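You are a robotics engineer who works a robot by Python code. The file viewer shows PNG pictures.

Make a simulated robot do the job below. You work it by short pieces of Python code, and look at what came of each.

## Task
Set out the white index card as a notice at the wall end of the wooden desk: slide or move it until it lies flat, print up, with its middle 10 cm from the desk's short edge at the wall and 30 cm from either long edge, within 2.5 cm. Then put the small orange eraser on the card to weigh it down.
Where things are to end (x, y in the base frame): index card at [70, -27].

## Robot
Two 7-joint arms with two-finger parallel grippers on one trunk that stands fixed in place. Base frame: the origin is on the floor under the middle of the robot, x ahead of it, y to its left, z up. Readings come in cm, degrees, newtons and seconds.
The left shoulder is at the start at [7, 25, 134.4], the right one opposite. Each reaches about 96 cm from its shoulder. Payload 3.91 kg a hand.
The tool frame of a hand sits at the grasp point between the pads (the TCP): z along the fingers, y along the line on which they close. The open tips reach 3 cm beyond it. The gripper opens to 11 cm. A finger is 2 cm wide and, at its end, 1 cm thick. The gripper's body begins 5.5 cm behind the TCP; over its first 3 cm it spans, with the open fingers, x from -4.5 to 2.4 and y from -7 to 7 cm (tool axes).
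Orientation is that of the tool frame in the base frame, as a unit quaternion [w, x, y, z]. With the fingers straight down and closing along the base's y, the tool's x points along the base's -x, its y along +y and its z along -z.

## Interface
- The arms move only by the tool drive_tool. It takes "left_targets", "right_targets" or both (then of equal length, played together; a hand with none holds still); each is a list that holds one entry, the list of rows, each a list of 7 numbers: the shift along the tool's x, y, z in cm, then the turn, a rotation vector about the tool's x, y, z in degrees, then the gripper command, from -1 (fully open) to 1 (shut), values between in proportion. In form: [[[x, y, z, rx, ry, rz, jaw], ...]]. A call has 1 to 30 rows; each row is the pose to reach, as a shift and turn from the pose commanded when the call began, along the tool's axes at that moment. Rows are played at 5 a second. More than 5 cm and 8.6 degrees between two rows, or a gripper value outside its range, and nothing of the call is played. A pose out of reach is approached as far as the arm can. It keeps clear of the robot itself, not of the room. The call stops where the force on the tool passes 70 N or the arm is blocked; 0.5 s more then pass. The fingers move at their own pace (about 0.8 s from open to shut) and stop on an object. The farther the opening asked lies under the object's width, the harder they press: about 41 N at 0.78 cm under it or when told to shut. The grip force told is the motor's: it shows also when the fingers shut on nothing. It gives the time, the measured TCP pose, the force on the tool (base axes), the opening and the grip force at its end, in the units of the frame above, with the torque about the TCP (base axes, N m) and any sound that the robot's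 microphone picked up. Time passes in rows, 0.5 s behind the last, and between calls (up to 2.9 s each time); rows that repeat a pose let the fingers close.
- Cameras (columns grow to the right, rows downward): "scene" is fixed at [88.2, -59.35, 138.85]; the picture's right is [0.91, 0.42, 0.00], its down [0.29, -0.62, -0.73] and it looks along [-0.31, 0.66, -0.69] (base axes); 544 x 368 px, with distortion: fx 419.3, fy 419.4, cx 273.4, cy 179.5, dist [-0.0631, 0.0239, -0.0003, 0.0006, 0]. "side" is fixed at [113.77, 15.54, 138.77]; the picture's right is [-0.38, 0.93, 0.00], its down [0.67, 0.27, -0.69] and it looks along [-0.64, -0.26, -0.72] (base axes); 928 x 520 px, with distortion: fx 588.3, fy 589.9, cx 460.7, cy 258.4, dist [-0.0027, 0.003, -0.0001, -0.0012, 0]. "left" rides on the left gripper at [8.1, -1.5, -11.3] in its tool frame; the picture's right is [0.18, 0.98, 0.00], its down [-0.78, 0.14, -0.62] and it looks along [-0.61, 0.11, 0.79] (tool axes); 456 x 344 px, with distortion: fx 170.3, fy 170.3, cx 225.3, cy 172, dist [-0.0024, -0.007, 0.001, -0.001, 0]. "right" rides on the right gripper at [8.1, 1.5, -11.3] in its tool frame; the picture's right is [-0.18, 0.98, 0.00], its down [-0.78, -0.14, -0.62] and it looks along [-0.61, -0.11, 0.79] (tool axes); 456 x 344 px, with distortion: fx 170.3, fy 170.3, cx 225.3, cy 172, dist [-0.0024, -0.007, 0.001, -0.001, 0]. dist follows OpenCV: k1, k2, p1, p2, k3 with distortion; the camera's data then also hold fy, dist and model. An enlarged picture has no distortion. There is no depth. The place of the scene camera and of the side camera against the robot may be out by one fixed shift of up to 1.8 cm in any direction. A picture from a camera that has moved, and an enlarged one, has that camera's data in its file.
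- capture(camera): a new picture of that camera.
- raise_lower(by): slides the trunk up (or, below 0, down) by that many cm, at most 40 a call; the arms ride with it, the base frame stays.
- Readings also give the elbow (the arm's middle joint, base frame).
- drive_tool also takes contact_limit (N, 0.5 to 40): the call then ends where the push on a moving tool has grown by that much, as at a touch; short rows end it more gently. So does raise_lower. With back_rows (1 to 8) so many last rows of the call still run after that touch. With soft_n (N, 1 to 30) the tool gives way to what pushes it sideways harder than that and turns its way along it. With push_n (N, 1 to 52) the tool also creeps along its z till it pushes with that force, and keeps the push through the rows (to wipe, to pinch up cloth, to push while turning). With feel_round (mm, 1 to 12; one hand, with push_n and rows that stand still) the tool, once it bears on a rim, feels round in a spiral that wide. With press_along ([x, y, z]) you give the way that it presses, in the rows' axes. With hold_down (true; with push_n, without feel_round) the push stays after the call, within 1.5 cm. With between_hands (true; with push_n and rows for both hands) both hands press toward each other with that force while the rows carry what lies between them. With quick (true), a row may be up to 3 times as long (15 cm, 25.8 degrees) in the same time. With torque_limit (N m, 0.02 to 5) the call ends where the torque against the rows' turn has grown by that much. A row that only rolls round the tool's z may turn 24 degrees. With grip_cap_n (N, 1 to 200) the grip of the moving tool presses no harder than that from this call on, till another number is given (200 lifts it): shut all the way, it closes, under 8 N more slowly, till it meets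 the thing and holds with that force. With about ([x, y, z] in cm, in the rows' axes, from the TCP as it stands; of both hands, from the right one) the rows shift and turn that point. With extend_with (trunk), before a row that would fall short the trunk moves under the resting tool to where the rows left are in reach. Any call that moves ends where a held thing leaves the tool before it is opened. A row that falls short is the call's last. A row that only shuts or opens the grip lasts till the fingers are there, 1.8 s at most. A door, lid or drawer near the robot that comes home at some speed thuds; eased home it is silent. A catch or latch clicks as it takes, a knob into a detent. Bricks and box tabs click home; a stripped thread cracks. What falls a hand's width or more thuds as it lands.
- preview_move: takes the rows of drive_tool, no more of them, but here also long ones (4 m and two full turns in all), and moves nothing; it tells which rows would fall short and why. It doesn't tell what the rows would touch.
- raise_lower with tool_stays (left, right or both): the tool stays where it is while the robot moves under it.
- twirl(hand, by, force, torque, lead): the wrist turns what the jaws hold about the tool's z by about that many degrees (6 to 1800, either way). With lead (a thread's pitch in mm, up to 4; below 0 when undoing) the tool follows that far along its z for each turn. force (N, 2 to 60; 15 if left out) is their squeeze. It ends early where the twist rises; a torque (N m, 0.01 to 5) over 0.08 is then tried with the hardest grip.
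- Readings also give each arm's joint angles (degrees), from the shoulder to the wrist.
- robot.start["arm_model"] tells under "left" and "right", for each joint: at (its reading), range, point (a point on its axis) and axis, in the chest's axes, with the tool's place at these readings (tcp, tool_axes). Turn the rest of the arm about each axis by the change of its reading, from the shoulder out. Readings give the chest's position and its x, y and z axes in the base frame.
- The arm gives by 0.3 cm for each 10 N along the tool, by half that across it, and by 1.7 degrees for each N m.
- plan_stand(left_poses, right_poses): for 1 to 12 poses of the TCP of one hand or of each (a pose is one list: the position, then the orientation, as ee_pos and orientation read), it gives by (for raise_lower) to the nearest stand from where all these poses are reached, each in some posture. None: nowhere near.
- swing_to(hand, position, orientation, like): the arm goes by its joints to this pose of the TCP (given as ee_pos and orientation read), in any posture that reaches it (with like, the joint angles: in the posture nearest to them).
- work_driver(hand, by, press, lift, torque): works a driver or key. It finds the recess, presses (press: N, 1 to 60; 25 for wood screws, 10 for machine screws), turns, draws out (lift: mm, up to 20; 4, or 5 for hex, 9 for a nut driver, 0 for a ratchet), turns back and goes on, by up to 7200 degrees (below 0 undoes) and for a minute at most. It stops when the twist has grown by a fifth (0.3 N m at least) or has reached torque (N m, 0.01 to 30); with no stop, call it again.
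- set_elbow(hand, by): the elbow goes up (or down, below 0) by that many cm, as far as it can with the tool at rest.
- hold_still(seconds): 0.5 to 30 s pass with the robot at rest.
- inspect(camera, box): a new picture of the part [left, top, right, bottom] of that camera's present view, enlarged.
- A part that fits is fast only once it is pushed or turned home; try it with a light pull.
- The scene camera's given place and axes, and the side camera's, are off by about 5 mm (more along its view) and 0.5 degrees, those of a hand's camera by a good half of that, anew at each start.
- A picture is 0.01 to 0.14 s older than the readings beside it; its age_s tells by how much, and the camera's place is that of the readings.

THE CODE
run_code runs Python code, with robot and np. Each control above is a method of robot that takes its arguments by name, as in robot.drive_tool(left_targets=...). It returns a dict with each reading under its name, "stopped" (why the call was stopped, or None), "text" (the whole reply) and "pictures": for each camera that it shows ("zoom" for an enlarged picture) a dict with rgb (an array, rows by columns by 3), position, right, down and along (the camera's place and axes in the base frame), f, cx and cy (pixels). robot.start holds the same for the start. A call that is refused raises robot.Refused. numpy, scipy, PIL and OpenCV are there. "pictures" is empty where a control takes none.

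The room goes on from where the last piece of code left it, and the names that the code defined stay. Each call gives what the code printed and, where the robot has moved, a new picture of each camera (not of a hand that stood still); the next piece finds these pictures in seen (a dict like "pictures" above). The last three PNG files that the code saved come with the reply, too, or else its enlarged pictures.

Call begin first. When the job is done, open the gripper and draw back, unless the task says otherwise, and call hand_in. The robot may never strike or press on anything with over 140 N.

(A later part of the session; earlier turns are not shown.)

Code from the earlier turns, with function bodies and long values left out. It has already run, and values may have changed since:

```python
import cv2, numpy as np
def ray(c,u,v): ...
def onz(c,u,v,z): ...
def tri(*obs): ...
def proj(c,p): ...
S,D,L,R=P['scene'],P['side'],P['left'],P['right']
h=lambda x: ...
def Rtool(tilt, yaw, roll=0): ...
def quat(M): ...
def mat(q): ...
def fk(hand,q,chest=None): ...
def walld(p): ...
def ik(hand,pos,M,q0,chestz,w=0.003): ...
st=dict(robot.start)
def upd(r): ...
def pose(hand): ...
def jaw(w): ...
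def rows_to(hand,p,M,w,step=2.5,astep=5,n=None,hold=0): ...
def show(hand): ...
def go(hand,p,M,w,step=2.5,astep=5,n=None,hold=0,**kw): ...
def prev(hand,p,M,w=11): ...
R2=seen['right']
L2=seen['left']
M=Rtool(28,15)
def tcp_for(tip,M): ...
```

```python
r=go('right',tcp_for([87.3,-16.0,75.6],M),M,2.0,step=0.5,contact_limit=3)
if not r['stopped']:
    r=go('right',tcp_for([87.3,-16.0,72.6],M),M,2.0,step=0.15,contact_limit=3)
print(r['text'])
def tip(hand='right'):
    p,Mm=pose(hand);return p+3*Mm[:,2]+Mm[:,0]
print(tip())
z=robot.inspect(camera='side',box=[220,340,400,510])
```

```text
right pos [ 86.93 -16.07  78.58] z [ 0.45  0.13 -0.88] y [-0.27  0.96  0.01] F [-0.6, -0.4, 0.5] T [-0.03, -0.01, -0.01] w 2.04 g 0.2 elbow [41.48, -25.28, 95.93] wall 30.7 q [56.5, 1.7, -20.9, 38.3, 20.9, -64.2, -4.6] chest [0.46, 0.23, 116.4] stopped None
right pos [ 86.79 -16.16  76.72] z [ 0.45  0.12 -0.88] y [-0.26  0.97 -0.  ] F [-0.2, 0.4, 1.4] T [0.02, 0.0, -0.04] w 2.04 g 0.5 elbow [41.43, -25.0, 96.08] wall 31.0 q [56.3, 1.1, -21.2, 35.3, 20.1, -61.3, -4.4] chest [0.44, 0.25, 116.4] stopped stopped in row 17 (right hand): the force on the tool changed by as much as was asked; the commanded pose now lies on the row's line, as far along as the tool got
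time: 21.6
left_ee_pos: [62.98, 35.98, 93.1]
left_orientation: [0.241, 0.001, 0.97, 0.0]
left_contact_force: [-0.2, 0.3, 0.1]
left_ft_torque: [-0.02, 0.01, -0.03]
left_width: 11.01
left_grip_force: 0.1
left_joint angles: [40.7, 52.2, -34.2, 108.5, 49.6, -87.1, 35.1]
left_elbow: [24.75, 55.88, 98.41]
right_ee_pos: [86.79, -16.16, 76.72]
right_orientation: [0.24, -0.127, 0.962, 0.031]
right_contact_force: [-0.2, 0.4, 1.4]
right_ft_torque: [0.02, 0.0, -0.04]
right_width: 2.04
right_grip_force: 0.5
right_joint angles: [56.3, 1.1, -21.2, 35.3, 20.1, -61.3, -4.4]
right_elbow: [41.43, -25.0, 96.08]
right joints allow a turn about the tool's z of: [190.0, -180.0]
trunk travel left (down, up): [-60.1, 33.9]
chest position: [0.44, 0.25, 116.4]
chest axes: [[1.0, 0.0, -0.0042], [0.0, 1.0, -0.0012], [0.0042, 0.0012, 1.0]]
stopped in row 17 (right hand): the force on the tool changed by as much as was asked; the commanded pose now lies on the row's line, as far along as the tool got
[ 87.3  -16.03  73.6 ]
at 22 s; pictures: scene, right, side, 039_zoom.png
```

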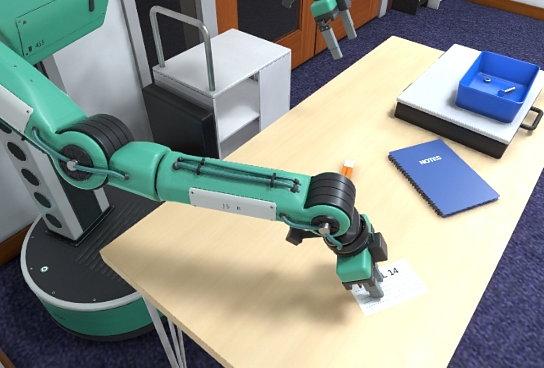

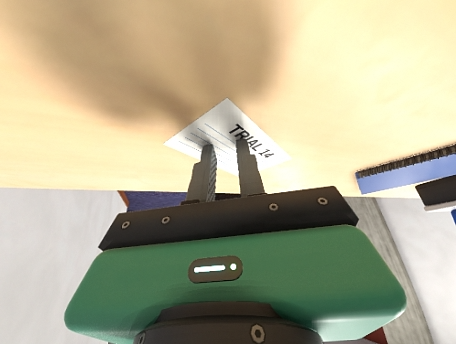

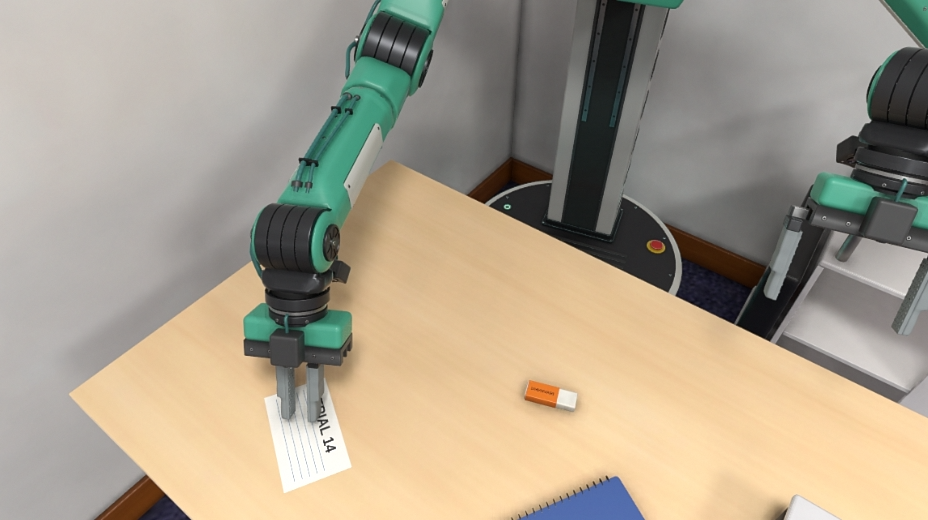

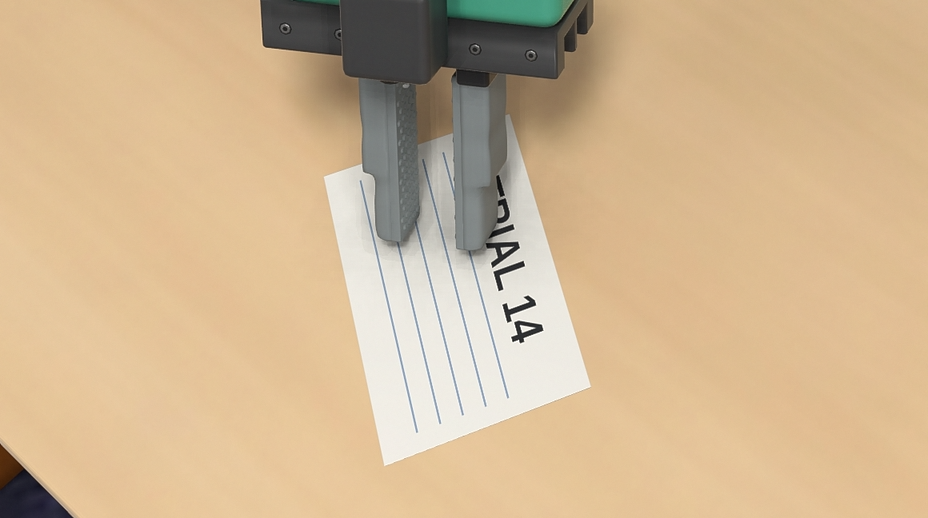

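```python
def drag(d,F=4,step=0.4,w=2.0,pre=3):
    p0,M0=pose('right')
    n=int(np.ceil(np.linalg.norm(d)/step));dd=M0.T@np.array([d[0],d[1],0.])
    rows=[[0,0,0,0,0,0,jaw(w)]]*pre+[[float(x) for x in dd*i/n]+[0,0,0,jaw(w)] for i in range(1,n+1)]
    rows+= [rows[-1]]
    r=upd(robot.drive_tool(right_targets=[rows],push_n=F,press_along=[float(x) for x in M0.T@np.array([0,0,-1.])]));show('right');print('tip',tip());return r
def card_side(c,z=74.4):
    im=c['rgb'].astype(int)
    m=((im[...,2]>190)&(im[...,0]>200)&(abs(im[...,0]-im[...,2])<28)).astype(np.uint8)
    return m
u=np.array([-19.5,-12.8]);u/=np.linalg.norm(u)
r=drag(u*4)
print(r['text'][-400:])
```

```text
right pos [ 83.34 -18.33  76.63] z [ 0.46  0.12 -0.88] y [-0.26  0.97 -0.  ] F [0.4, 0.4, 4.5] T [0.04, -0.03, 0.01] w 2.04 g 0.2 elbow [37.97, -27.99, 91.34] wall 27.2 q [48.3, 5.5, -20.7, 51.1, 20.2, -67.9, -2.7] chest [0.43, 0.02, 116.65] stopped None
tip [ 83.87 -18.19  73.52]
right_ft_torque: [0.04, -0.03, 0.01]
right_width: 2.04
right_grip_force: 0.2
right_joint angles: [48.3, 5.5, -20.7, 51.1, 20.2, -67.9, -2.7]
right_elbow: [37.97, -27.99, 91.34]
right joints allow a turn about the tool's z of: [200.0, -190.0]
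trunk travel left (down, up): [-60.1, 33.9]
chest position: [0.43, 0.02, 116.65]
chest axes: [[1.0, 0.0, -0.0037], [0.0, 1.0, -0.0011], [0.0037, 0.0011, 1.0]]
at 25 s; pictures: scene, right, side
```

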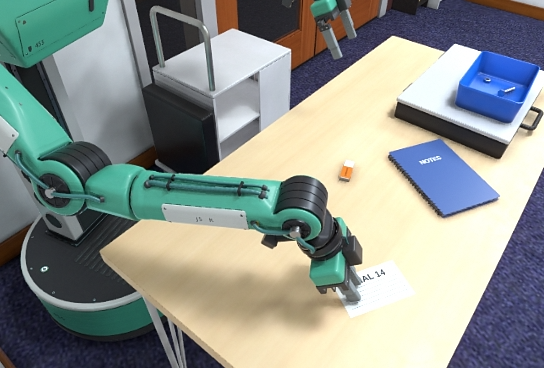

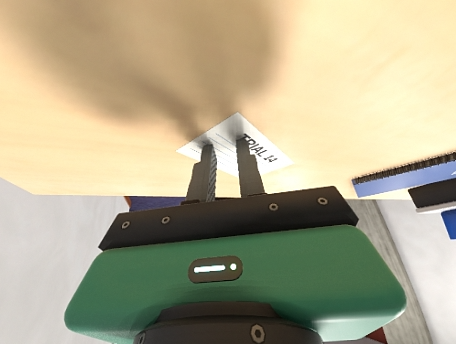

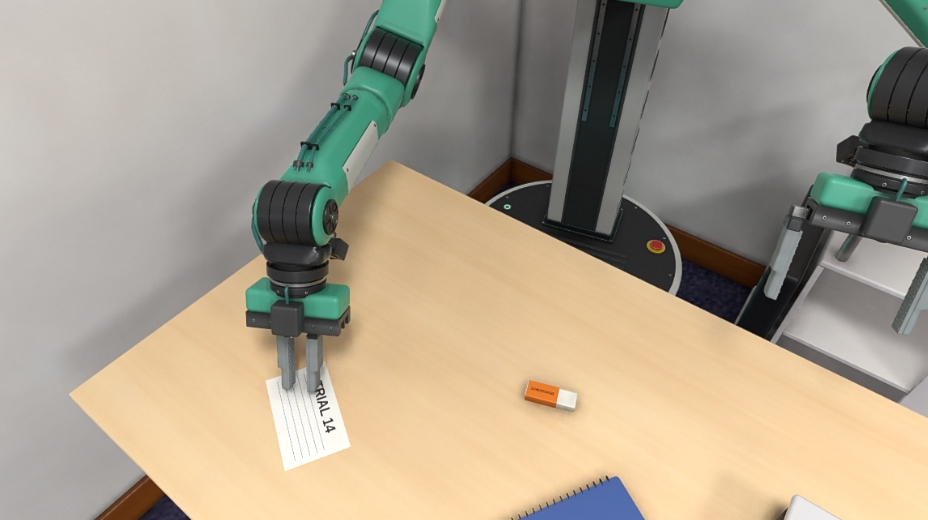

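```python
D1=seen['side']
for uv in [(265.5,380),(285,470.5),(350.5,447)]: print(onz(D1,*uv,74.4))
for uv in [(264,398),(284,493),(351.5,467)]: print(onz(D,*uv,74.4))
z=robot.inspect(camera='side',box=[220,320,400,490])
z=robot.inspect(camera='right',box=[150,80,320,200])
```

```text
[ 85.55 -22.58  74.4 ]
[ 94.62 -13.6   74.4 ]
[89.39 -8.16 74.4 ]
[ 87.78 -21.24  74.4 ]
[ 96.81 -12.26  74.4 ]
[91.45 -6.87 74.4 ]
at 25 s; pictures: 043_zoom.png, 044_zoom.png
```

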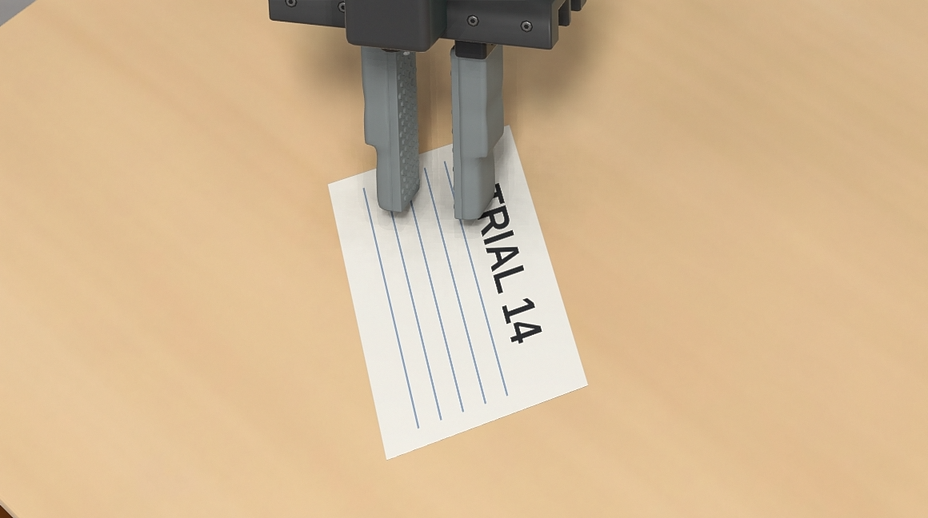

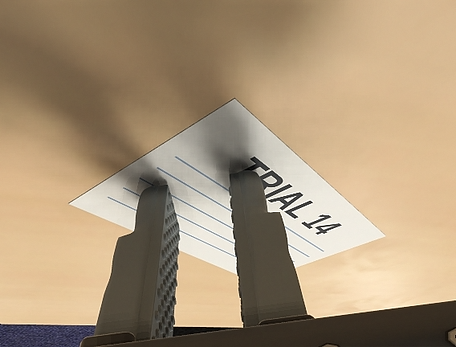

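```python
t=tip()
r=go('right',tcp_for([t[0],t[1],75.0],M),M,2.0,step=0.5)
r=go('right',tcp_for([86.7,-15.9,74.8],M),M,2.0,step=0.8)
r=go('right',tcp_for([86.7,-15.9,73.0],M),M,2.0,step=0.15,contact_limit=4)
print(tip())
r=drag(u*6,F=8,step=0.35,pre=6)
```

```text
right pos [ 83.36 -18.41  77.9 ] z [ 0.45  0.12 -0.88] y [-0.26  0.97 -0.  ] F [-0.3, -0.2, -0.1] T [0.0, 0.03, -0.01] w 2.04 g 0.0 elbow [38.29, -28.21, 91.79] wall 27.1 q [48.8, 5.6, -20.6, 52.4, 20.2, -69.9, -2.4] chest [0.47, 0.02, 116.65] stopped None
right pos [ 86.24 -15.98  77.95] z [ 0.45  0.12 -0.88] y [-0.27  0.96 -0.  ] F [0.3, 0.1, -0.1] T [0.01, 0.0, -0.01] w 2.04 g 0.1 elbow [41.08, -25.48, 95.31] wall 30.4 q [55.2, 1.7, -21.2, 39.9, 19.9, -64.8, -3.8] chest [0.54, 0.24, 116.59] stopped None
right pos [ 86.19 -16.05  76.62] z [ 0.45  0.12 -0.88] y [-0.26  0.97  0.  ] F [0.3, 0.5, 2.1] T [0.0, -0.03, -0.02] w 2.04 g 0.1 elbow [40.81, -25.28, 94.85] wall 30.5 q [55.0, 1.4, -21.0, 37.9, 19.8, -62.8, -3.8] chest [0.52, 0.24, 116.59] stopped stopped in row 13 (right hand): the force on the tool changed by as much as was asked; the commanded pose now lies on the row's line, as far along as the tool got
[ 86.68 -15.91  73.5 ]
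right pos [ 81.43 -19.31  76.69] z [ 0.46  0.13 -0.88] y [-0.26  0.97  0.  ] F [2.1, 3.0, 7.8] T [0.05, -0.13, 0.07] w 2.03 g 0.1 elbow [35.94, -29.03, 89.65] wall 25.7 q [44.5, 7.2, -20.0, 58.1, 20.4, -70.6, -2.2] chest [0.5, 0.14, 116.51] stopped None
tip [ 81.96 -19.16  73.58]
at 35 s; pictures: scene, right, side
```

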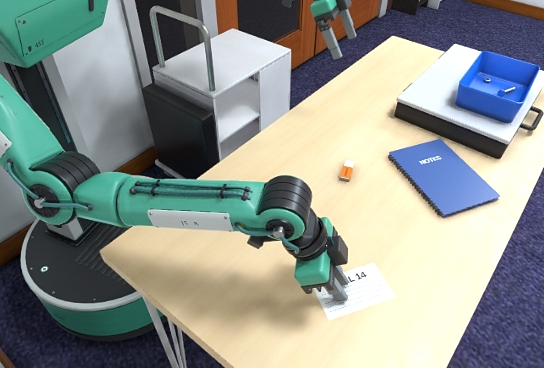

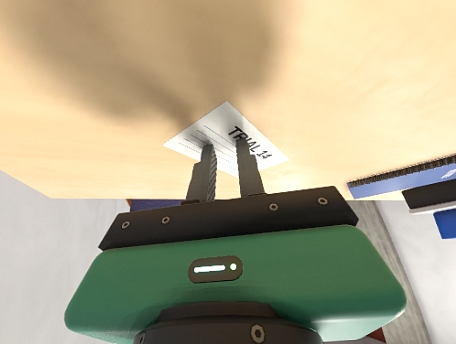

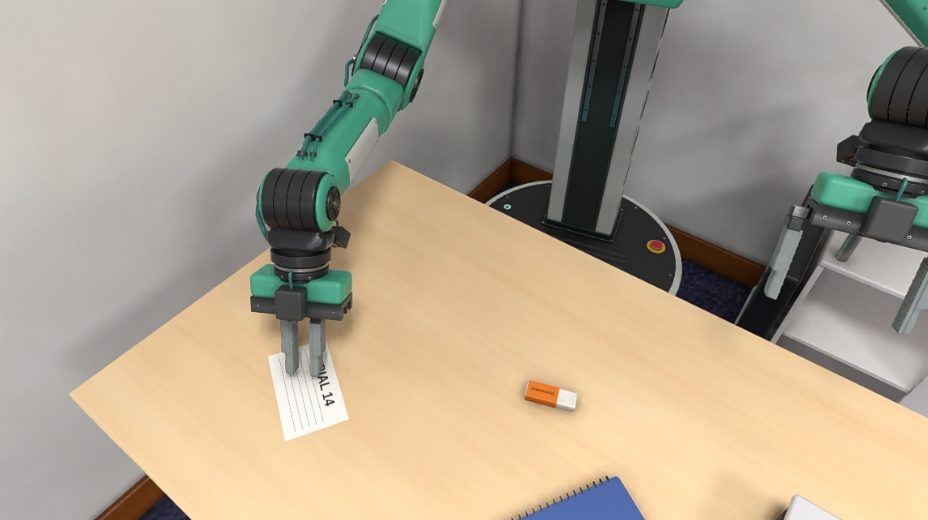

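```python
D2=seen['side']
c=np.array([onz(D2,*uv,74.4) for uv in [(268,356),(285.5,441),(348.5,419.5)]]);print(c,(c[0]+c[2])/2)
cc=(c[0]+c[2])[:2]/2
d=np.array([69.9,-26.8])-cc;print(d,np.linalg.norm(d))
r=drag(d/np.linalg.norm(d)*7,F=8,step=0.3,pre=3)
```

```text
[[ 82.39 -24.41  74.4 ]
 [ 91.59 -15.56  74.4 ]
 [ 86.41 -10.12  74.4 ]] [ 84.4  -17.27  74.4 ]
[-14.5   -9.53] 17.3519806750288
right pos [ 75.47 -23.07  76.63] z [ 0.46  0.13 -0.88] y [-0.26  0.96  0.  ] F [2.2, 2.6, 8.9] T [0.03, -0.09, 0.01] w 2.03 g 0.1 elbow [30.89, -33.28, 85.81] wall 20.3 q [35.1, 13.0, -17.9, 74.5, 22.2, -76.5, -1.3] chest [0.47, 0.13, 116.51] stopped None
tip [ 76.   -22.92  73.52]
at 41 s; pictures: scene, right, side
```

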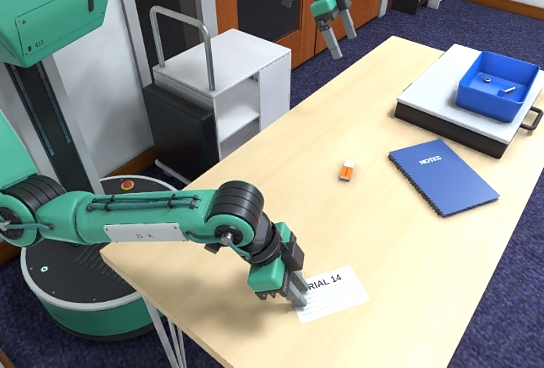

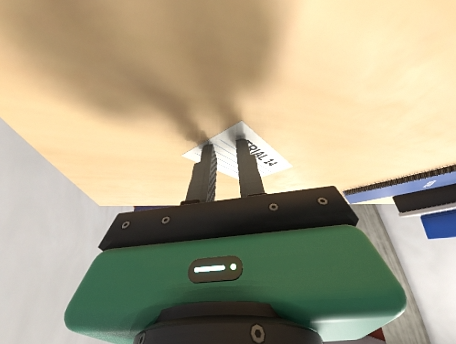

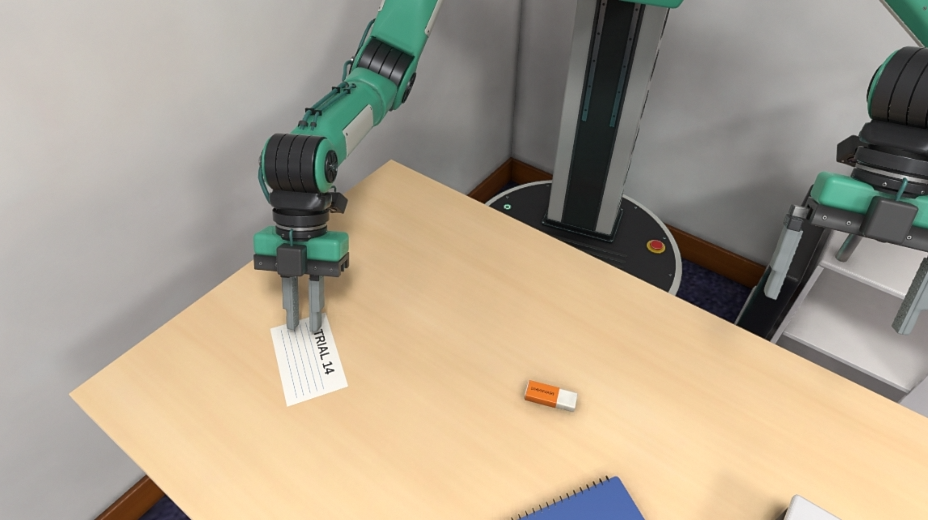

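```python
D3=seen['side']
c=np.array([onz(D3,*uv,74.4) for uv in [(270,328),(287,406),(347.5,386.5)]]);cc=(c[0]+c[2])[:2]/2;print(c,cc)
t=tip()
r=go('right',tcp_for([t[0],t[1],75.0],M),M,2.0,step=0.5)
M=Rtool(22,15)
s=cc+np.array([0.72,0.69])*2.0+np.array([-0.1,-0.3])
r=go('right',tcp_for([s[0],s[1],74.9],M),M,2.0,step=0.8,astep=1.5)
r=go('right',tcp_for([s[0],s[1],73.0],M),M,2.0,step=0.15,contact_limit=4)
print(tip())
d=np.array([69.9,-26.8])-cc;print(d,np.linalg.norm(d))
r=drag(d/np.linalg.norm(d)*8,F=7,step=0.35,pre=5)
```

```text
[[ 78.46 -26.83  74.4 ]
 [ 87.65 -17.98  74.4 ]
 [ 82.48 -12.5   74.4 ]] [ 80.47 -19.66]
right pos [ 75.4  -23.07  77.51] z [ 0.45  0.12 -0.89] y [-0.25  0.97  0.  ] F [-0.1, 0.1, -0.2] T [0.01, -0.01, 0.0] w 2.04 g 0.0 elbow [31.66, -33.53, 85.91] wall 20.2 q [35.8, 13.0, -17.9, 75.3, 21.9, -78.6, -0.4] chest [0.4, 0.04, 116.52] stopped None
right pos [ 81.68 -18.51  77.93] z [ 0.36  0.09 -0.93] y [-0.26  0.97 -0.01] F [0.2, 0.7, 0.5] T [0.02, 0.05, -0.01] w 2.04 g 0.0 elbow [38.61, -28.25, 91.77] wall 27.1 q [49.2, 5.7, -21.2, 53.5, 19.9, -77.3, -1.6] chest [0.45, 0.09, 116.52] stopped None
right pos [ 81.64 -18.74  76.66] z [ 0.36  0.1  -0.93] y [-0.26  0.97  0.  ] F [-0.3, 0.2, 0.3] T [-0.07, -0.04, 0.0] w 2.04 g 0.1 elbow [38.05, -27.99, 91.48] wall 27.2 q [48.7, 5.6, -20.9, 52.0, 20.3, -75.2, -2.2] chest [0.43, 0.07, 116.52] stopped stopped in row 12 (right hand): the force on the tool changed by as much as was asked; the commanded pose now lies on the row's line, as far along as the tool got
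[ 81.83 -18.68  73.5 ]
[-10.57  -7.14] 12.753100298111866
right pos [ 75.04 -23.12  76.68] z [ 0.37  0.1  -0.92] y [-0.26  0.97 -0.  ] F [2.2, 1.9, 5.8] T [0.04, -0.07, 0.06] w 2.03 g 0.1 elbow [32.24, -33.0, 86.81] wall 20.9 q [37.4, 12.5, -18.6, 72.4, 22.2, -82.3, -1.2] chest [0.28, 0.15, 116.61] stopped None
tip [ 75.27 -23.06  73.53]
at 54 s; pictures: scene, right, side
```

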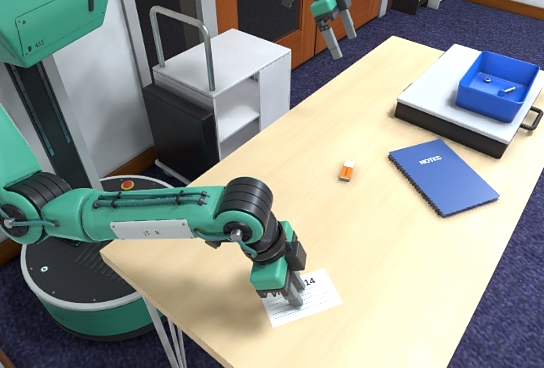

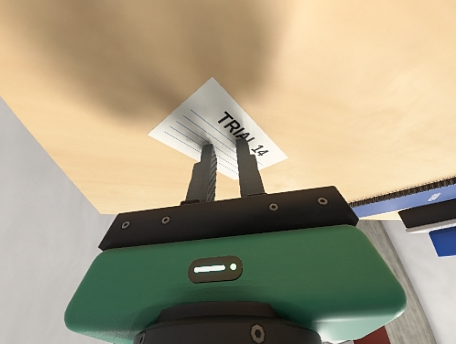

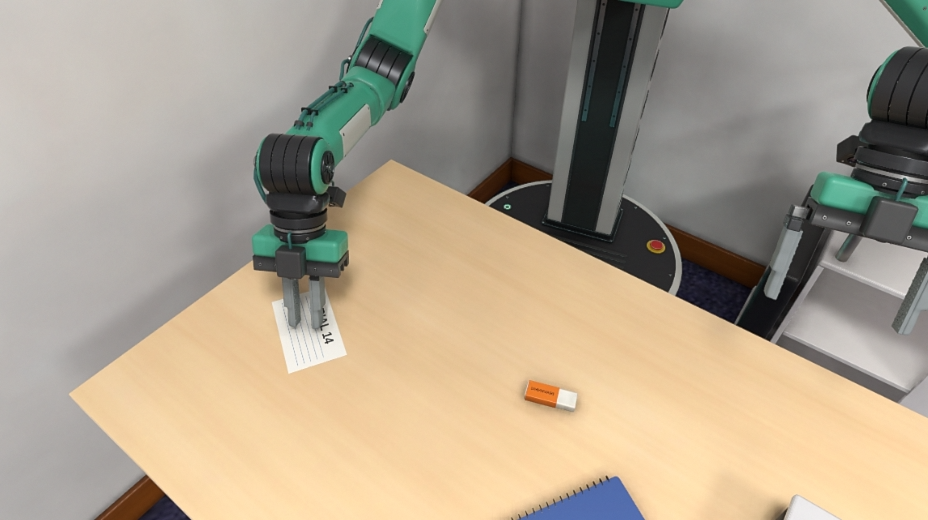

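```python
D4=seen['side']
c=np.array([onz(D4,*uv,74.4) for uv in [(272.5,302),(288.5,373.5),(346.5,354.5)]]);cc=(c[0]+c[2])[:2]/2;print(c,cc)
t=tip()
r=go('right',tcp_for([t[0],t[1],75.0],M),M,2.0,step=0.5)
M=Rtool(18,15)
s=cc+np.array([0.72,0.69])*3.0+np.array([-0.1,-0.3])
r=go('right',tcp_for([s[0],s[1],74.9],M),M,2.0,step=0.8,astep=1.5)
r=go('right',tcp_for([s[0],s[1],73.0],M),M,2.0,step=0.15,contact_limit=4)
print(tip())
d=np.array([69.9,-26.8])-cc;print(d,np.linalg.norm(d))
r=drag(d,F=7,step=0.35,pre=5)
```

```text
[[ 74.48 -29.17  74.4 ]
 [ 83.65 -20.42  74.4 ]
 [ 78.32 -15.02  74.4 ]] [ 76.4 -22.1]
right pos [ 74.96 -23.21  77.87] z [ 0.35  0.1  -0.93] y [-0.26  0.96  0.01] F [0.2, 0.8, -0.5] T [0.01, 0.0, -0.04] w 2.04 g 0.1 elbow [32.75, -33.23, 86.94] wall 20.8 q [38.3, 12.6, -18.5, 72.9, 22.8, -84.9, -1.2] chest [0.45, 0.16, 116.55] stopped None
right pos [ 78.41 -20.27  78.16] z [ 0.3   0.08 -0.95] y [-0.26  0.97 -0.01] F [0.0, -0.1, 0.3] T [0.04, -0.02, 0.02] w 2.04 g 0.1 elbow [36.93, -30.21, 90.28] wall 24.8 q [45.9, 8.2, -20.9, 60.6, 21.0, -84.1, -1.3] chest [0.46, 0.18, 116.55] stopped None
right pos [ 78.62 -20.34  76.71] z [ 0.3   0.08 -0.95] y [-0.26  0.97  0.  ] F [-0.9, -0.2, 2.0] T [-0.01, -0.05, 0.02] w 2.04 g 0.0 elbow [36.68, -29.64, 90.23] wall 25.3 q [45.7, 7.8, -20.7, 58.6, 21.0, -82.4, -1.3] chest [0.45, 0.17, 116.55] stopped stopped in row 12 (right hand): the force on the tool changed by as much as was asked; the commanded pose now lies on the row's line, as far along as the tool got
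[ 78.59 -20.34  73.55]
[-6.5 -4.7] 8.024659557826993
right pos [ 72.01 -25.    76.66] z [ 0.3   0.08 -0.95] y [-0.26  0.97  0.  ] F [2.1, 1.5, 8.6] T [0.04, -0.1, 0.01] w 2.03 g 0.1 elbow [31.16, -34.63, 85.98] wall 19.0 q [35.3, 14.7, -17.9, 76.6, 23.4, -88.4, -0.8] chest [0.24, 0.03, 116.58] stopped None
tip [ 72.  -25.   73.5]
at 66 s; pictures: scene, right, side
```

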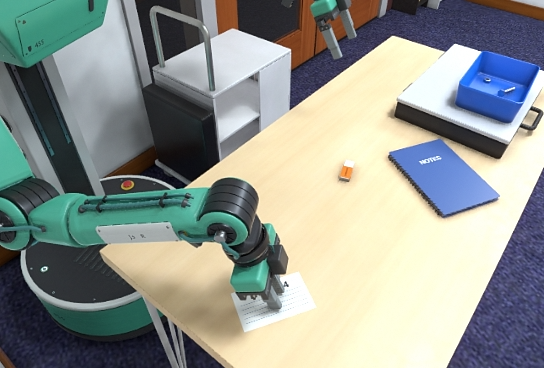

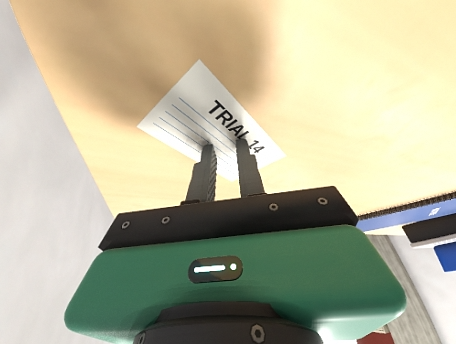

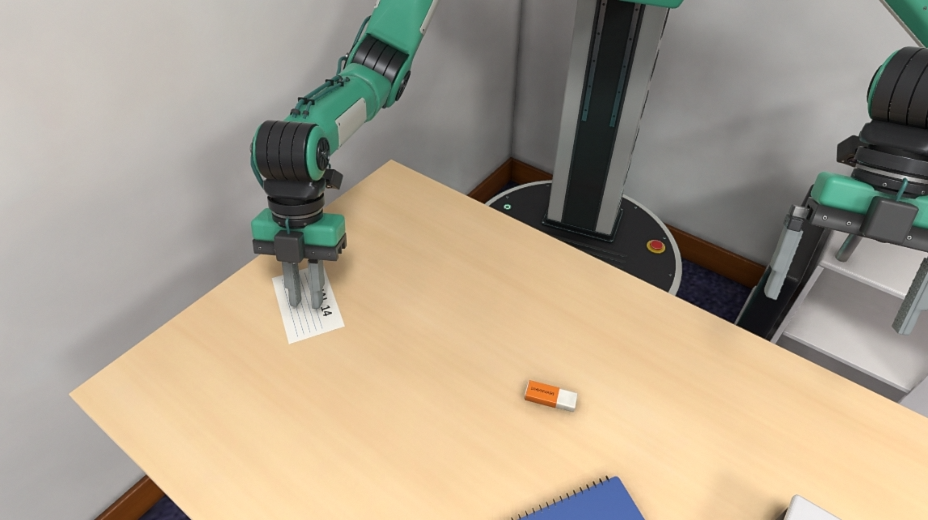

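```python
D5=seen['side'];R5=seen['right']
c=np.array([onz(D5,*uv,74.4) for uv in [(272.5,278),(288.5,344),(344.5,326)]]);cc=(c[0]+c[2])[:2]/2;print(c,cc)
c2=np.array([onz(R5,*uv,73.55) for uv in [(137,126),(200,59),(286,157)]]);print(c2,(c2[0]+c2[2])/2)
d=np.array([69.9,-26.8])-cc;print(d,np.linalg.norm(d))
r=drag(d/0.66,F=7,step=0.35,pre=2)
t=tip()
r=go('right',tcp_for([t[0],t[1],75.5],M),M,2.0,step=0.5)
r=go('right',[66,-20,88],M,8.0,step=1.5)
```

```text
[[ 70.64 -31.81  74.4 ]
 [ 79.76 -23.    74.4 ]
 [ 74.35 -17.61  74.4 ]] [ 72.5  -24.71]
[[ 71.   -32.21  73.55]
 [ 65.66 -26.91  73.55]
 [ 74.74 -17.9   73.55]] [ 72.87 -25.06  73.55]
[-2.6  -2.09] 3.3328653785736257
right pos [ 68.1  -28.15  76.73] z [ 0.3   0.08 -0.95] y [-0.26  0.97  0.  ] F [2.5, 1.8, 7.1] T [-0.06, -0.1, 0.02] w 2.03 g 0.0 elbow [27.51, -37.32, 84.31] wall 15.5 q [29.5, 18.8, -15.4, 85.2, 25.6, -90.9, -1.0] chest [0.24, 0.02, 116.58] stopped None
tip [ 68.09 -28.14  73.57]
right pos [ 68.05 -28.21  78.35] z [ 0.3   0.08 -0.95] y [-0.26  0.97  0.01] F [0.1, 0.3, 0.3] T [0.01, 0.0, 0.0] w 2.04 g 0.1 elbow [27.85, -37.76, 84.93] wall 15.2 q [30.4, 19.0, -15.1, 86.6, 26.1, -93.4, -0.5] chest [0.39, 0.14, 116.42] stopped None
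right pos [ 66.   -19.89  87.88] z [ 0.3   0.08 -0.95] y [-0.26  0.97 -0.  ] F [-0.1, -0.1, -0.2] T [0.01, 0.01, 0.0] w 8.03 g 0.0 elbow [31.54, -33.63, 85.87] wall 20.1 q [35.9, 13.5, -19.1, 96.9, 23.6, -107.9, 8.4] chest [0.4, 0.18, 116.42] stopped None
at 73 s; pictures: scene, right, side
```

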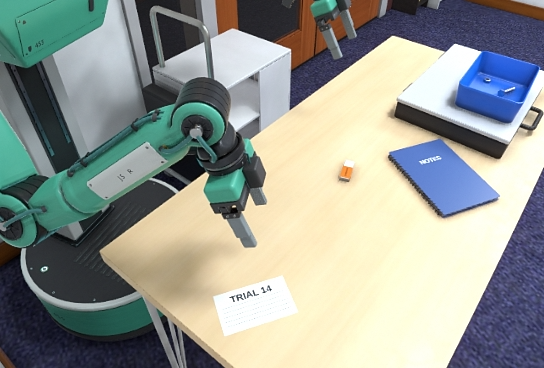

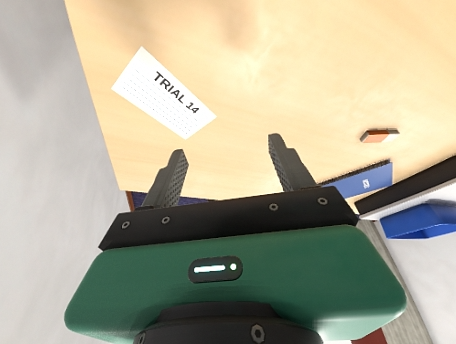

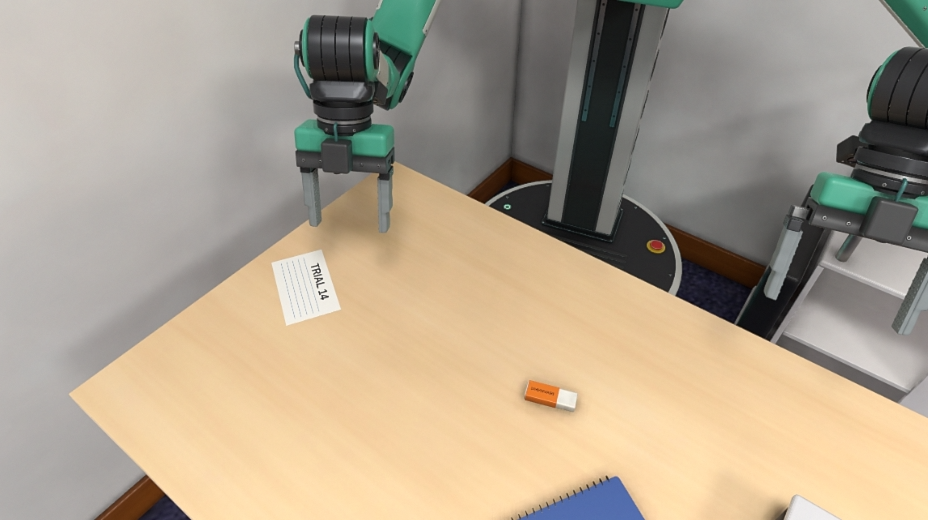

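```python
D6=seen['side'];R6=seen['right'];S6=seen['scene']
A=onz(D,h(783),h(319),74.4)[:2];B=onz(D,h(138),h(789),74.4)[:2]
eu=(B-A)/np.linalg.norm(B-A);ev=np.array([-eu[1],eu[0]])
c=np.array([onz(D6,*uv,74.4) for uv in [(271.5,263),(286.5,325.5),(340.5,309),(321.5,250)]]);cc=c.mean(0)[:2];print('side',cc,'from near long edge',(cc-A)@eu,'from short edge',(cc-A)@ev)
c=np.array([onz(R6,*uv,73.55) for uv in [(111,88),(141,45),(217,116),(185,139)]]);print('hand',c,c.mean(0))
c=np.array([onz(S6,*uv,74.4) for uv in [(213,296),(281,276),(298,312),(225,336)]]);print('scene',c.mean(0))
zz=robot.inspect(camera='side',box=[505,360,595,430]);Z=zz['pictures']['zoom']
zz2=robot.inspect(camera='scene',box=[315,148,380,193]);Z2=zz2['pictures']['zoom']
```

```text
side [ 70.08 -26.63] from near long edge 30.18567991671813 from short edge 10.05023572196335
hand [[ 68.46 -34.19  73.55]
 [ 63.21 -28.83  73.55]
 [ 72.19 -19.96  73.55]
 [ 77.46 -25.47  73.55]] [ 70.33 -27.11  73.55]
scene [ 69.67 -26.96  74.4 ]
at 73 s; pictures: 066_zoom.png, 067_zoom.png
```

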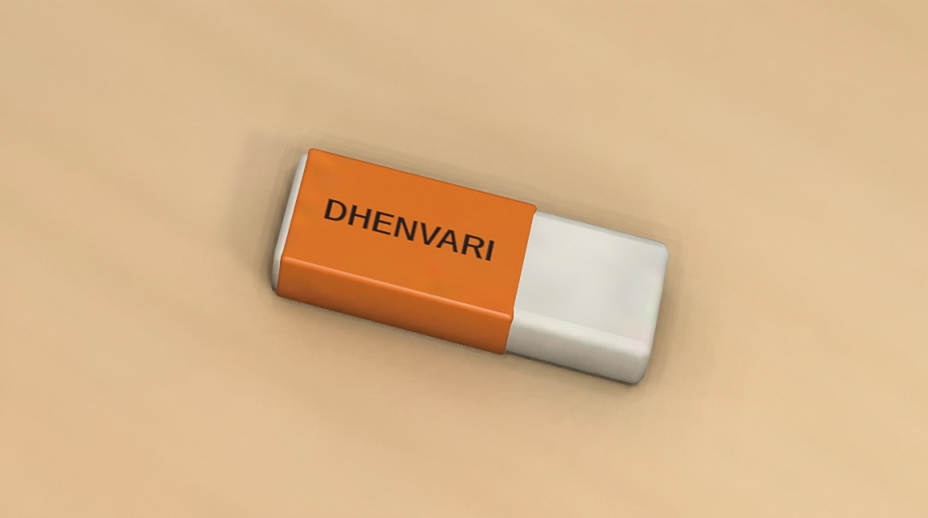

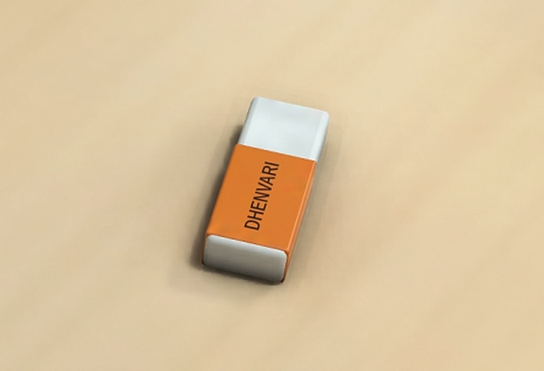

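```python
b=[onz(Z,*uv,74.4) for uv in [(272,293),(641,386)]];print(b)
for zt in (75.4,75.6,75.8):
    e=np.array([onz(Z,*uv,zt) for uv in [(303,148),(669,243),(648,350),(276,256)]]);print(zt,e,e.mean(0),np.linalg.norm(e[1]-e[0]),np.linalg.norm(e[2]-e[1]),np.degrees(np.arctan2(*(e[1]-e[0])[1::-1])))
print(onz(R6,380,133,74.7),onz(L2,83,73,74.7))
for tilt,yaw,roll in [(20,10,0),(25,10,0),(30,10,0),(20,100,90),(25,100,90),(30,100,90),(20,100,-90)]:
    Mg=Rtool(tilt,yaw,roll)
    q0=np.array(st['right_joint angles']);q0[6]+=0
    q,e,el=ik('right',np.array([74,11.3,76.8]),Mg,q0,116.5)
    print(tilt,yaw,roll,q.round(0),round(e,2),el)
```

```text
[array([75.91,  8.61, 74.4 ]), array([75.28, 14.73, 74.4 ])]
75.4 [[73.68  8.35 75.4 ]
 [73.14 14.5  75.4 ]
 [75.2  14.68 75.4 ]
 [75.82  8.57 75.4 ]] [74.46 11.53 75.4 ] 6.173605538191669 2.064348290701393 95.01634542923061
75.6 [[73.81  8.38 75.6 ]
 [73.27 14.51 75.6 ]
 [75.32 14.68 75.6 ]
 [75.94  8.59 75.6 ]] [74.59 11.54 75.6 ] 6.154121222148778 2.057833068070183 95.01634542923074
75.8 [[73.94  8.4  75.8 ]
 [73.4  14.51 75.8 ]
 [75.44 14.69 75.8 ]
 [76.06  8.61 75.8 ]] [74.71 11.55 75.8 ] 6.13463690610588 2.0513178454389585 95.01634542923073
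[73.24  9.32 74.7 ] [73.01 12.02 74.7 ]
20 10 0 [ 51. -19. -33.  42.   6. -76.  27.] 0.0 [ 37.28 -11.15  94.33]
25 10 0 [ 48. -17. -35.  47.   3. -73.  28.] 0.0 [ 36.24 -12.02  92.49]
30 10 0 [ 45. -16. -36.  51.   1. -70.  30.] 0.0 [ 35.23 -12.78  90.93]
20 100 90 [ 69. -22. -15.   7.  27. -73.   9.] 0.39 [ 42.13  -9.62 105.05]
25 100 90 [ 68. -21. -13.   7.  30. -72.   6.] 0.26 [ 42.31 -10.38 104.62]
30 100 90 [ 67. -20. -10.   7.  33. -72.   3.] 0.21 [ 42.44 -11.12 104.14]
20 100 -90 [  69.  -22.  -20.    7.   32.  -72. -171.] 0.4 [ 42.13  -9.66 104.98]
at 73 s; pictures: none, as the robot has not moved
```

```python
Mg=Rtool(18,5)
def tcp_c(pt,Mx): return np.array(pt,float)-2.6*Mx[:,2]   # pad centre near the tip
prev('right',tcp_c([74.4,11.3,74.4],Mg),Mg,8.5)
r=go('right',tcp_c([73.5,11.2,82],Mg),Mg,8.5,step=1.8,hold=1)
```

```text
every row is in reach
right pos [72.67 11.24 84.4 ] z [ 0.31  0.02 -0.95] y [-0.09  1.   -0.01] F [0.9, 0.3, 0.6] T [-0.01, 0.01, -0.02] w 8.55 g 0.0 elbow [38.74, -12.63, 95.3] wall 42.2 q [53.3, -16.3, -37.2, 53.5, 10.5, -89.8, 34.4] chest [0.5, 0.22, 116.65] stopped None
at 77 s; pictures: scene, right, side
```

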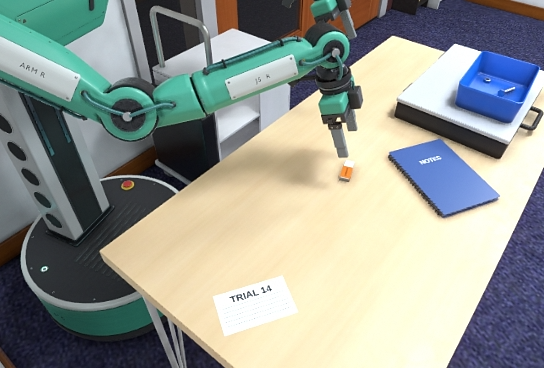

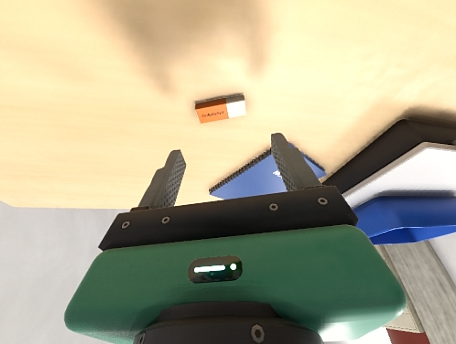

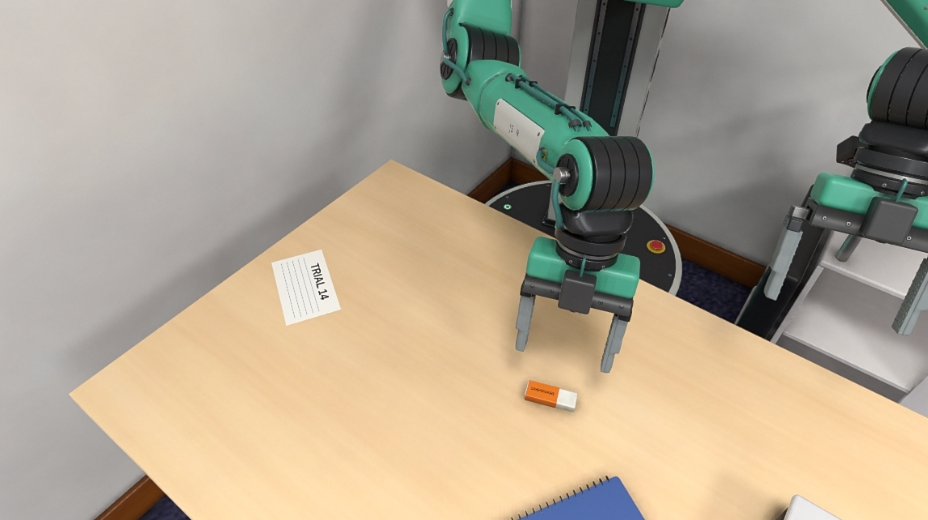

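```python
R7=seen['right']
e=np.array([onz(R7,*uv,74.75) for uv in [(195.5,108.5),(245,100),(246,114.5),(200,123.5)]]);print(e,e.mean(0))
ec=e.mean(0)
r=go('right',tcp_c([ec[0],ec[1],76.4],Mg),Mg,8.5,step=1.0,hold=1)
print(tip())
zz=robot.inspect(camera='right',box=[140,80,320,216])
zs=robot.inspect(camera='side',box=[480,340,620,440])
```

```text
[[73.75  7.93 74.75]
 [73.29 13.89 74.75]
 [75.34 14.05 74.75]
 [76.04  8.01 74.75]] [74.6  10.97 74.75]
right pos [73.73 10.81 78.95] z [ 0.31  0.03 -0.95] y [-0.09  1.    0.  ] F [-0.7, 0.1, -0.3] T [-0.03, 0.04, 0.02] w 8.55 g 0.0 elbow [38.09, -12.34, 94.76] wall 42.4 q [52.4, -16.7, -37.1, 45.6, 10.1, -81.1, 33.3] chest [0.5, 0.23, 116.65] stopped None
[73.72 10.82 75.79]
at 80 s; pictures: scene, right, side, 072_zoom.png, 073_zoom.png
```

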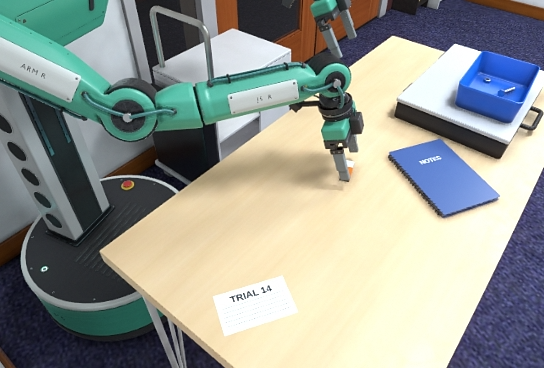

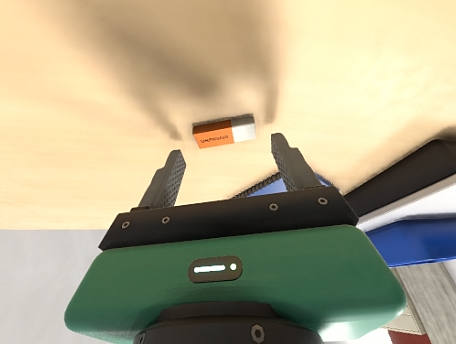

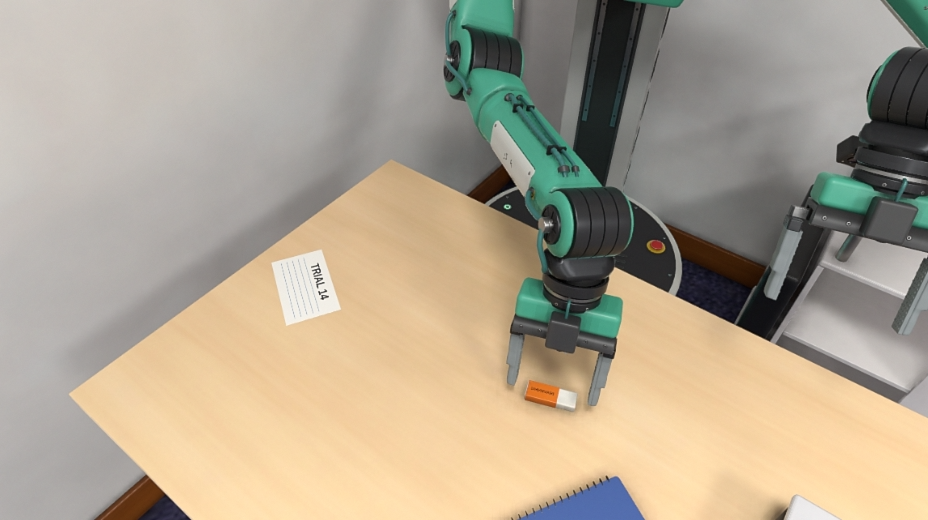

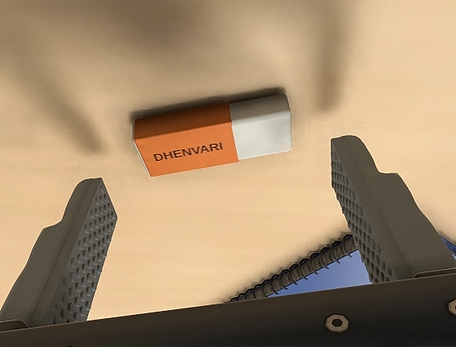

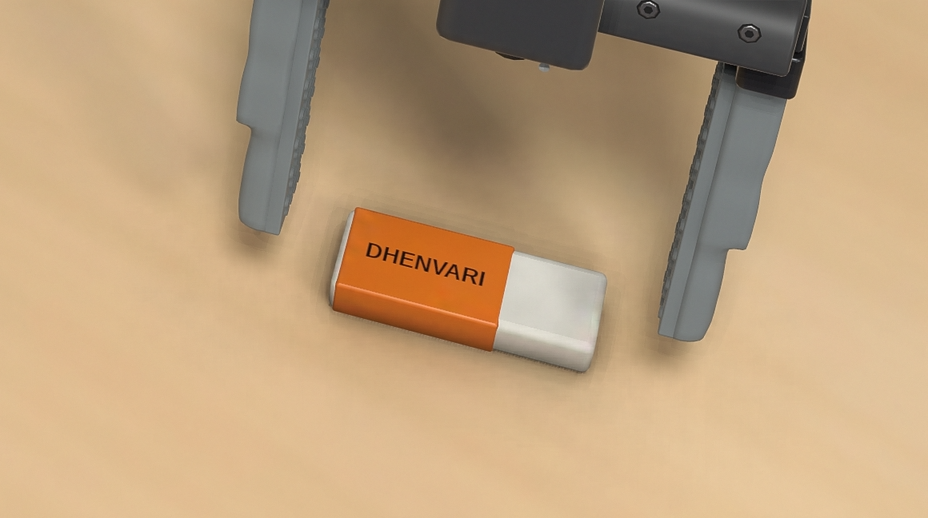

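```python
r=go('right',tcp_for([73.9,10.95,73.72],Mg),Mg,8.5,step=0.25,contact_limit=4)
print(tip())
r=upd(robot.drive_tool(right_targets=[[[0,0,0,0,0,0,jaw(7.0)]]*2+[[0,0,0,0,0,0,1]]*6],grip_cap_n=10));show('right')
tg=tip();print(tg)
p,Mx=pose('right')
r=go('right',p+[0,0,3],Mg,0,step=0.5,hold=1)
zs=robot.inspect(camera='side',box=[480,330,620,430])
```

```text
right pos [74.02 11.08 76.89] z [ 0.31  0.03 -0.95] y [-0.09  1.    0.  ] F [0.6, 0.3, -0.9] T [-0.02, 0.03, 0.0] w 8.55 g 0.0 elbow [38.04, -11.61, 95.27] wall 43.1 q [52.6, -17.6, -37.1, 41.4, 9.8, -77.8, 33.1] chest [0.5, 0.23, 116.65] stopped None
[73.99 11.08 73.73]
right pos [74.02 11.07 76.9 ] z [ 0.31  0.02 -0.95] y [-0.09  1.   -0.  ] F [0.3, -0.7, -0.1] T [0.02, -0.01, -0.02] w 6.1 g 10.3 elbow [38.05, -11.61, 95.22] wall 43.1 q [52.7, -17.7, -37.2, 41.2, 9.6, -77.9, 33.2] chest [0.5, 0.24, 116.65] stopped None
[73.99 11.06 73.74]
right pos [73.96 10.88 80.01] z [ 0.31  0.03 -0.95] y [-0.09  1.    0.01] F [0.6, 0.0, -0.3] T [0.05, -0.01, 0.0] w 6.1 g 10.2 elbow [38.24, -12.12, 95.13] wall 42.6 q [53.3, -17.2, -36.3, 45.3, 10.2, -82.1, 32.9] chest [0.5, 0.24, 116.65] stopped None
at 87 s; pictures: scene, right, side, 078_zoom.png
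```

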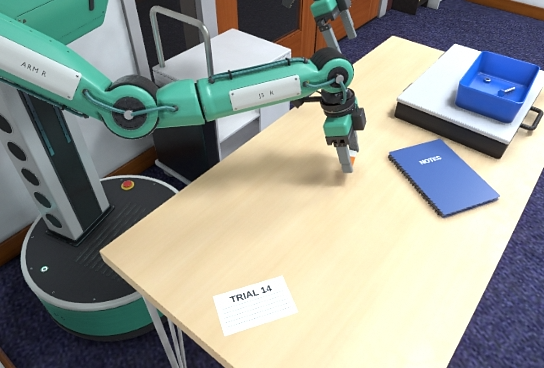

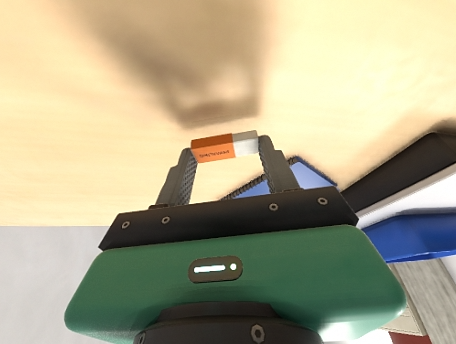

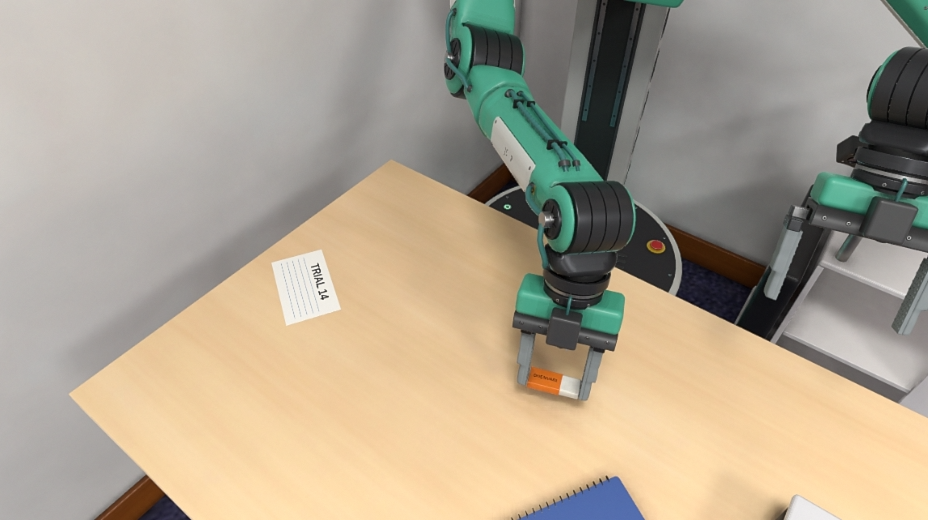

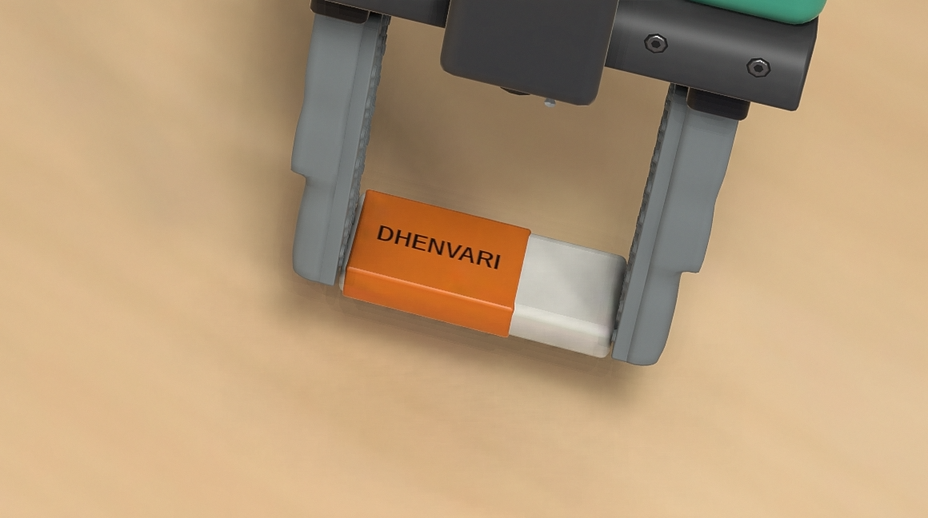

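```python
Mp=Rtool(18,-45)
prev('right',tcp_for([70.0,-26.8,77],Mp),Mp,0)
r=go('right',tcp_for([72,-10,79],Rtool(18,-20)),Rtool(18,-20),0,step=1.3)
if walld(st['right_elbow'])>22:
    r=go('right',tcp_for([70.0,-26.8,76.5],Mp),Mp,0,step=1.2,hold=1)
print(tip())
```

```text
every row is in reach
right pos [71.98 -9.97 82.03] z [ 0.29 -0.11 -0.95] y [ 0.34  0.94 -0.  ] F [-0.9, -0.1, -0.2] T [0.01, 0.01, 0.01] w 6.1 g 10.6 elbow [35.62, -24.86, 88.37] wall 29.6 q [42.8, 1.6, -29.6, 75.1, 8.2, -99.7, 46.6] chest [0.48, 0.2, 116.57] stopped None
right pos [ 70.02 -26.85  79.58] z [ 0.22 -0.22 -0.95] y [0.71 0.71 0.  ] F [0.1, -0.6, -0.3] T [-0.05, -0.03, 0.0] w 6.1 g 10.5 elbow [31.6, -32.21, 86.17] wall 21.5 q [36.0, 11.2, -18.1, 80.5, 4.7, -102.3, 57.1] chest [0.49, 0.2, 116.65] stopped None
[ 70.01 -26.83  76.42]
at 95 s; pictures: scene, right, side
```

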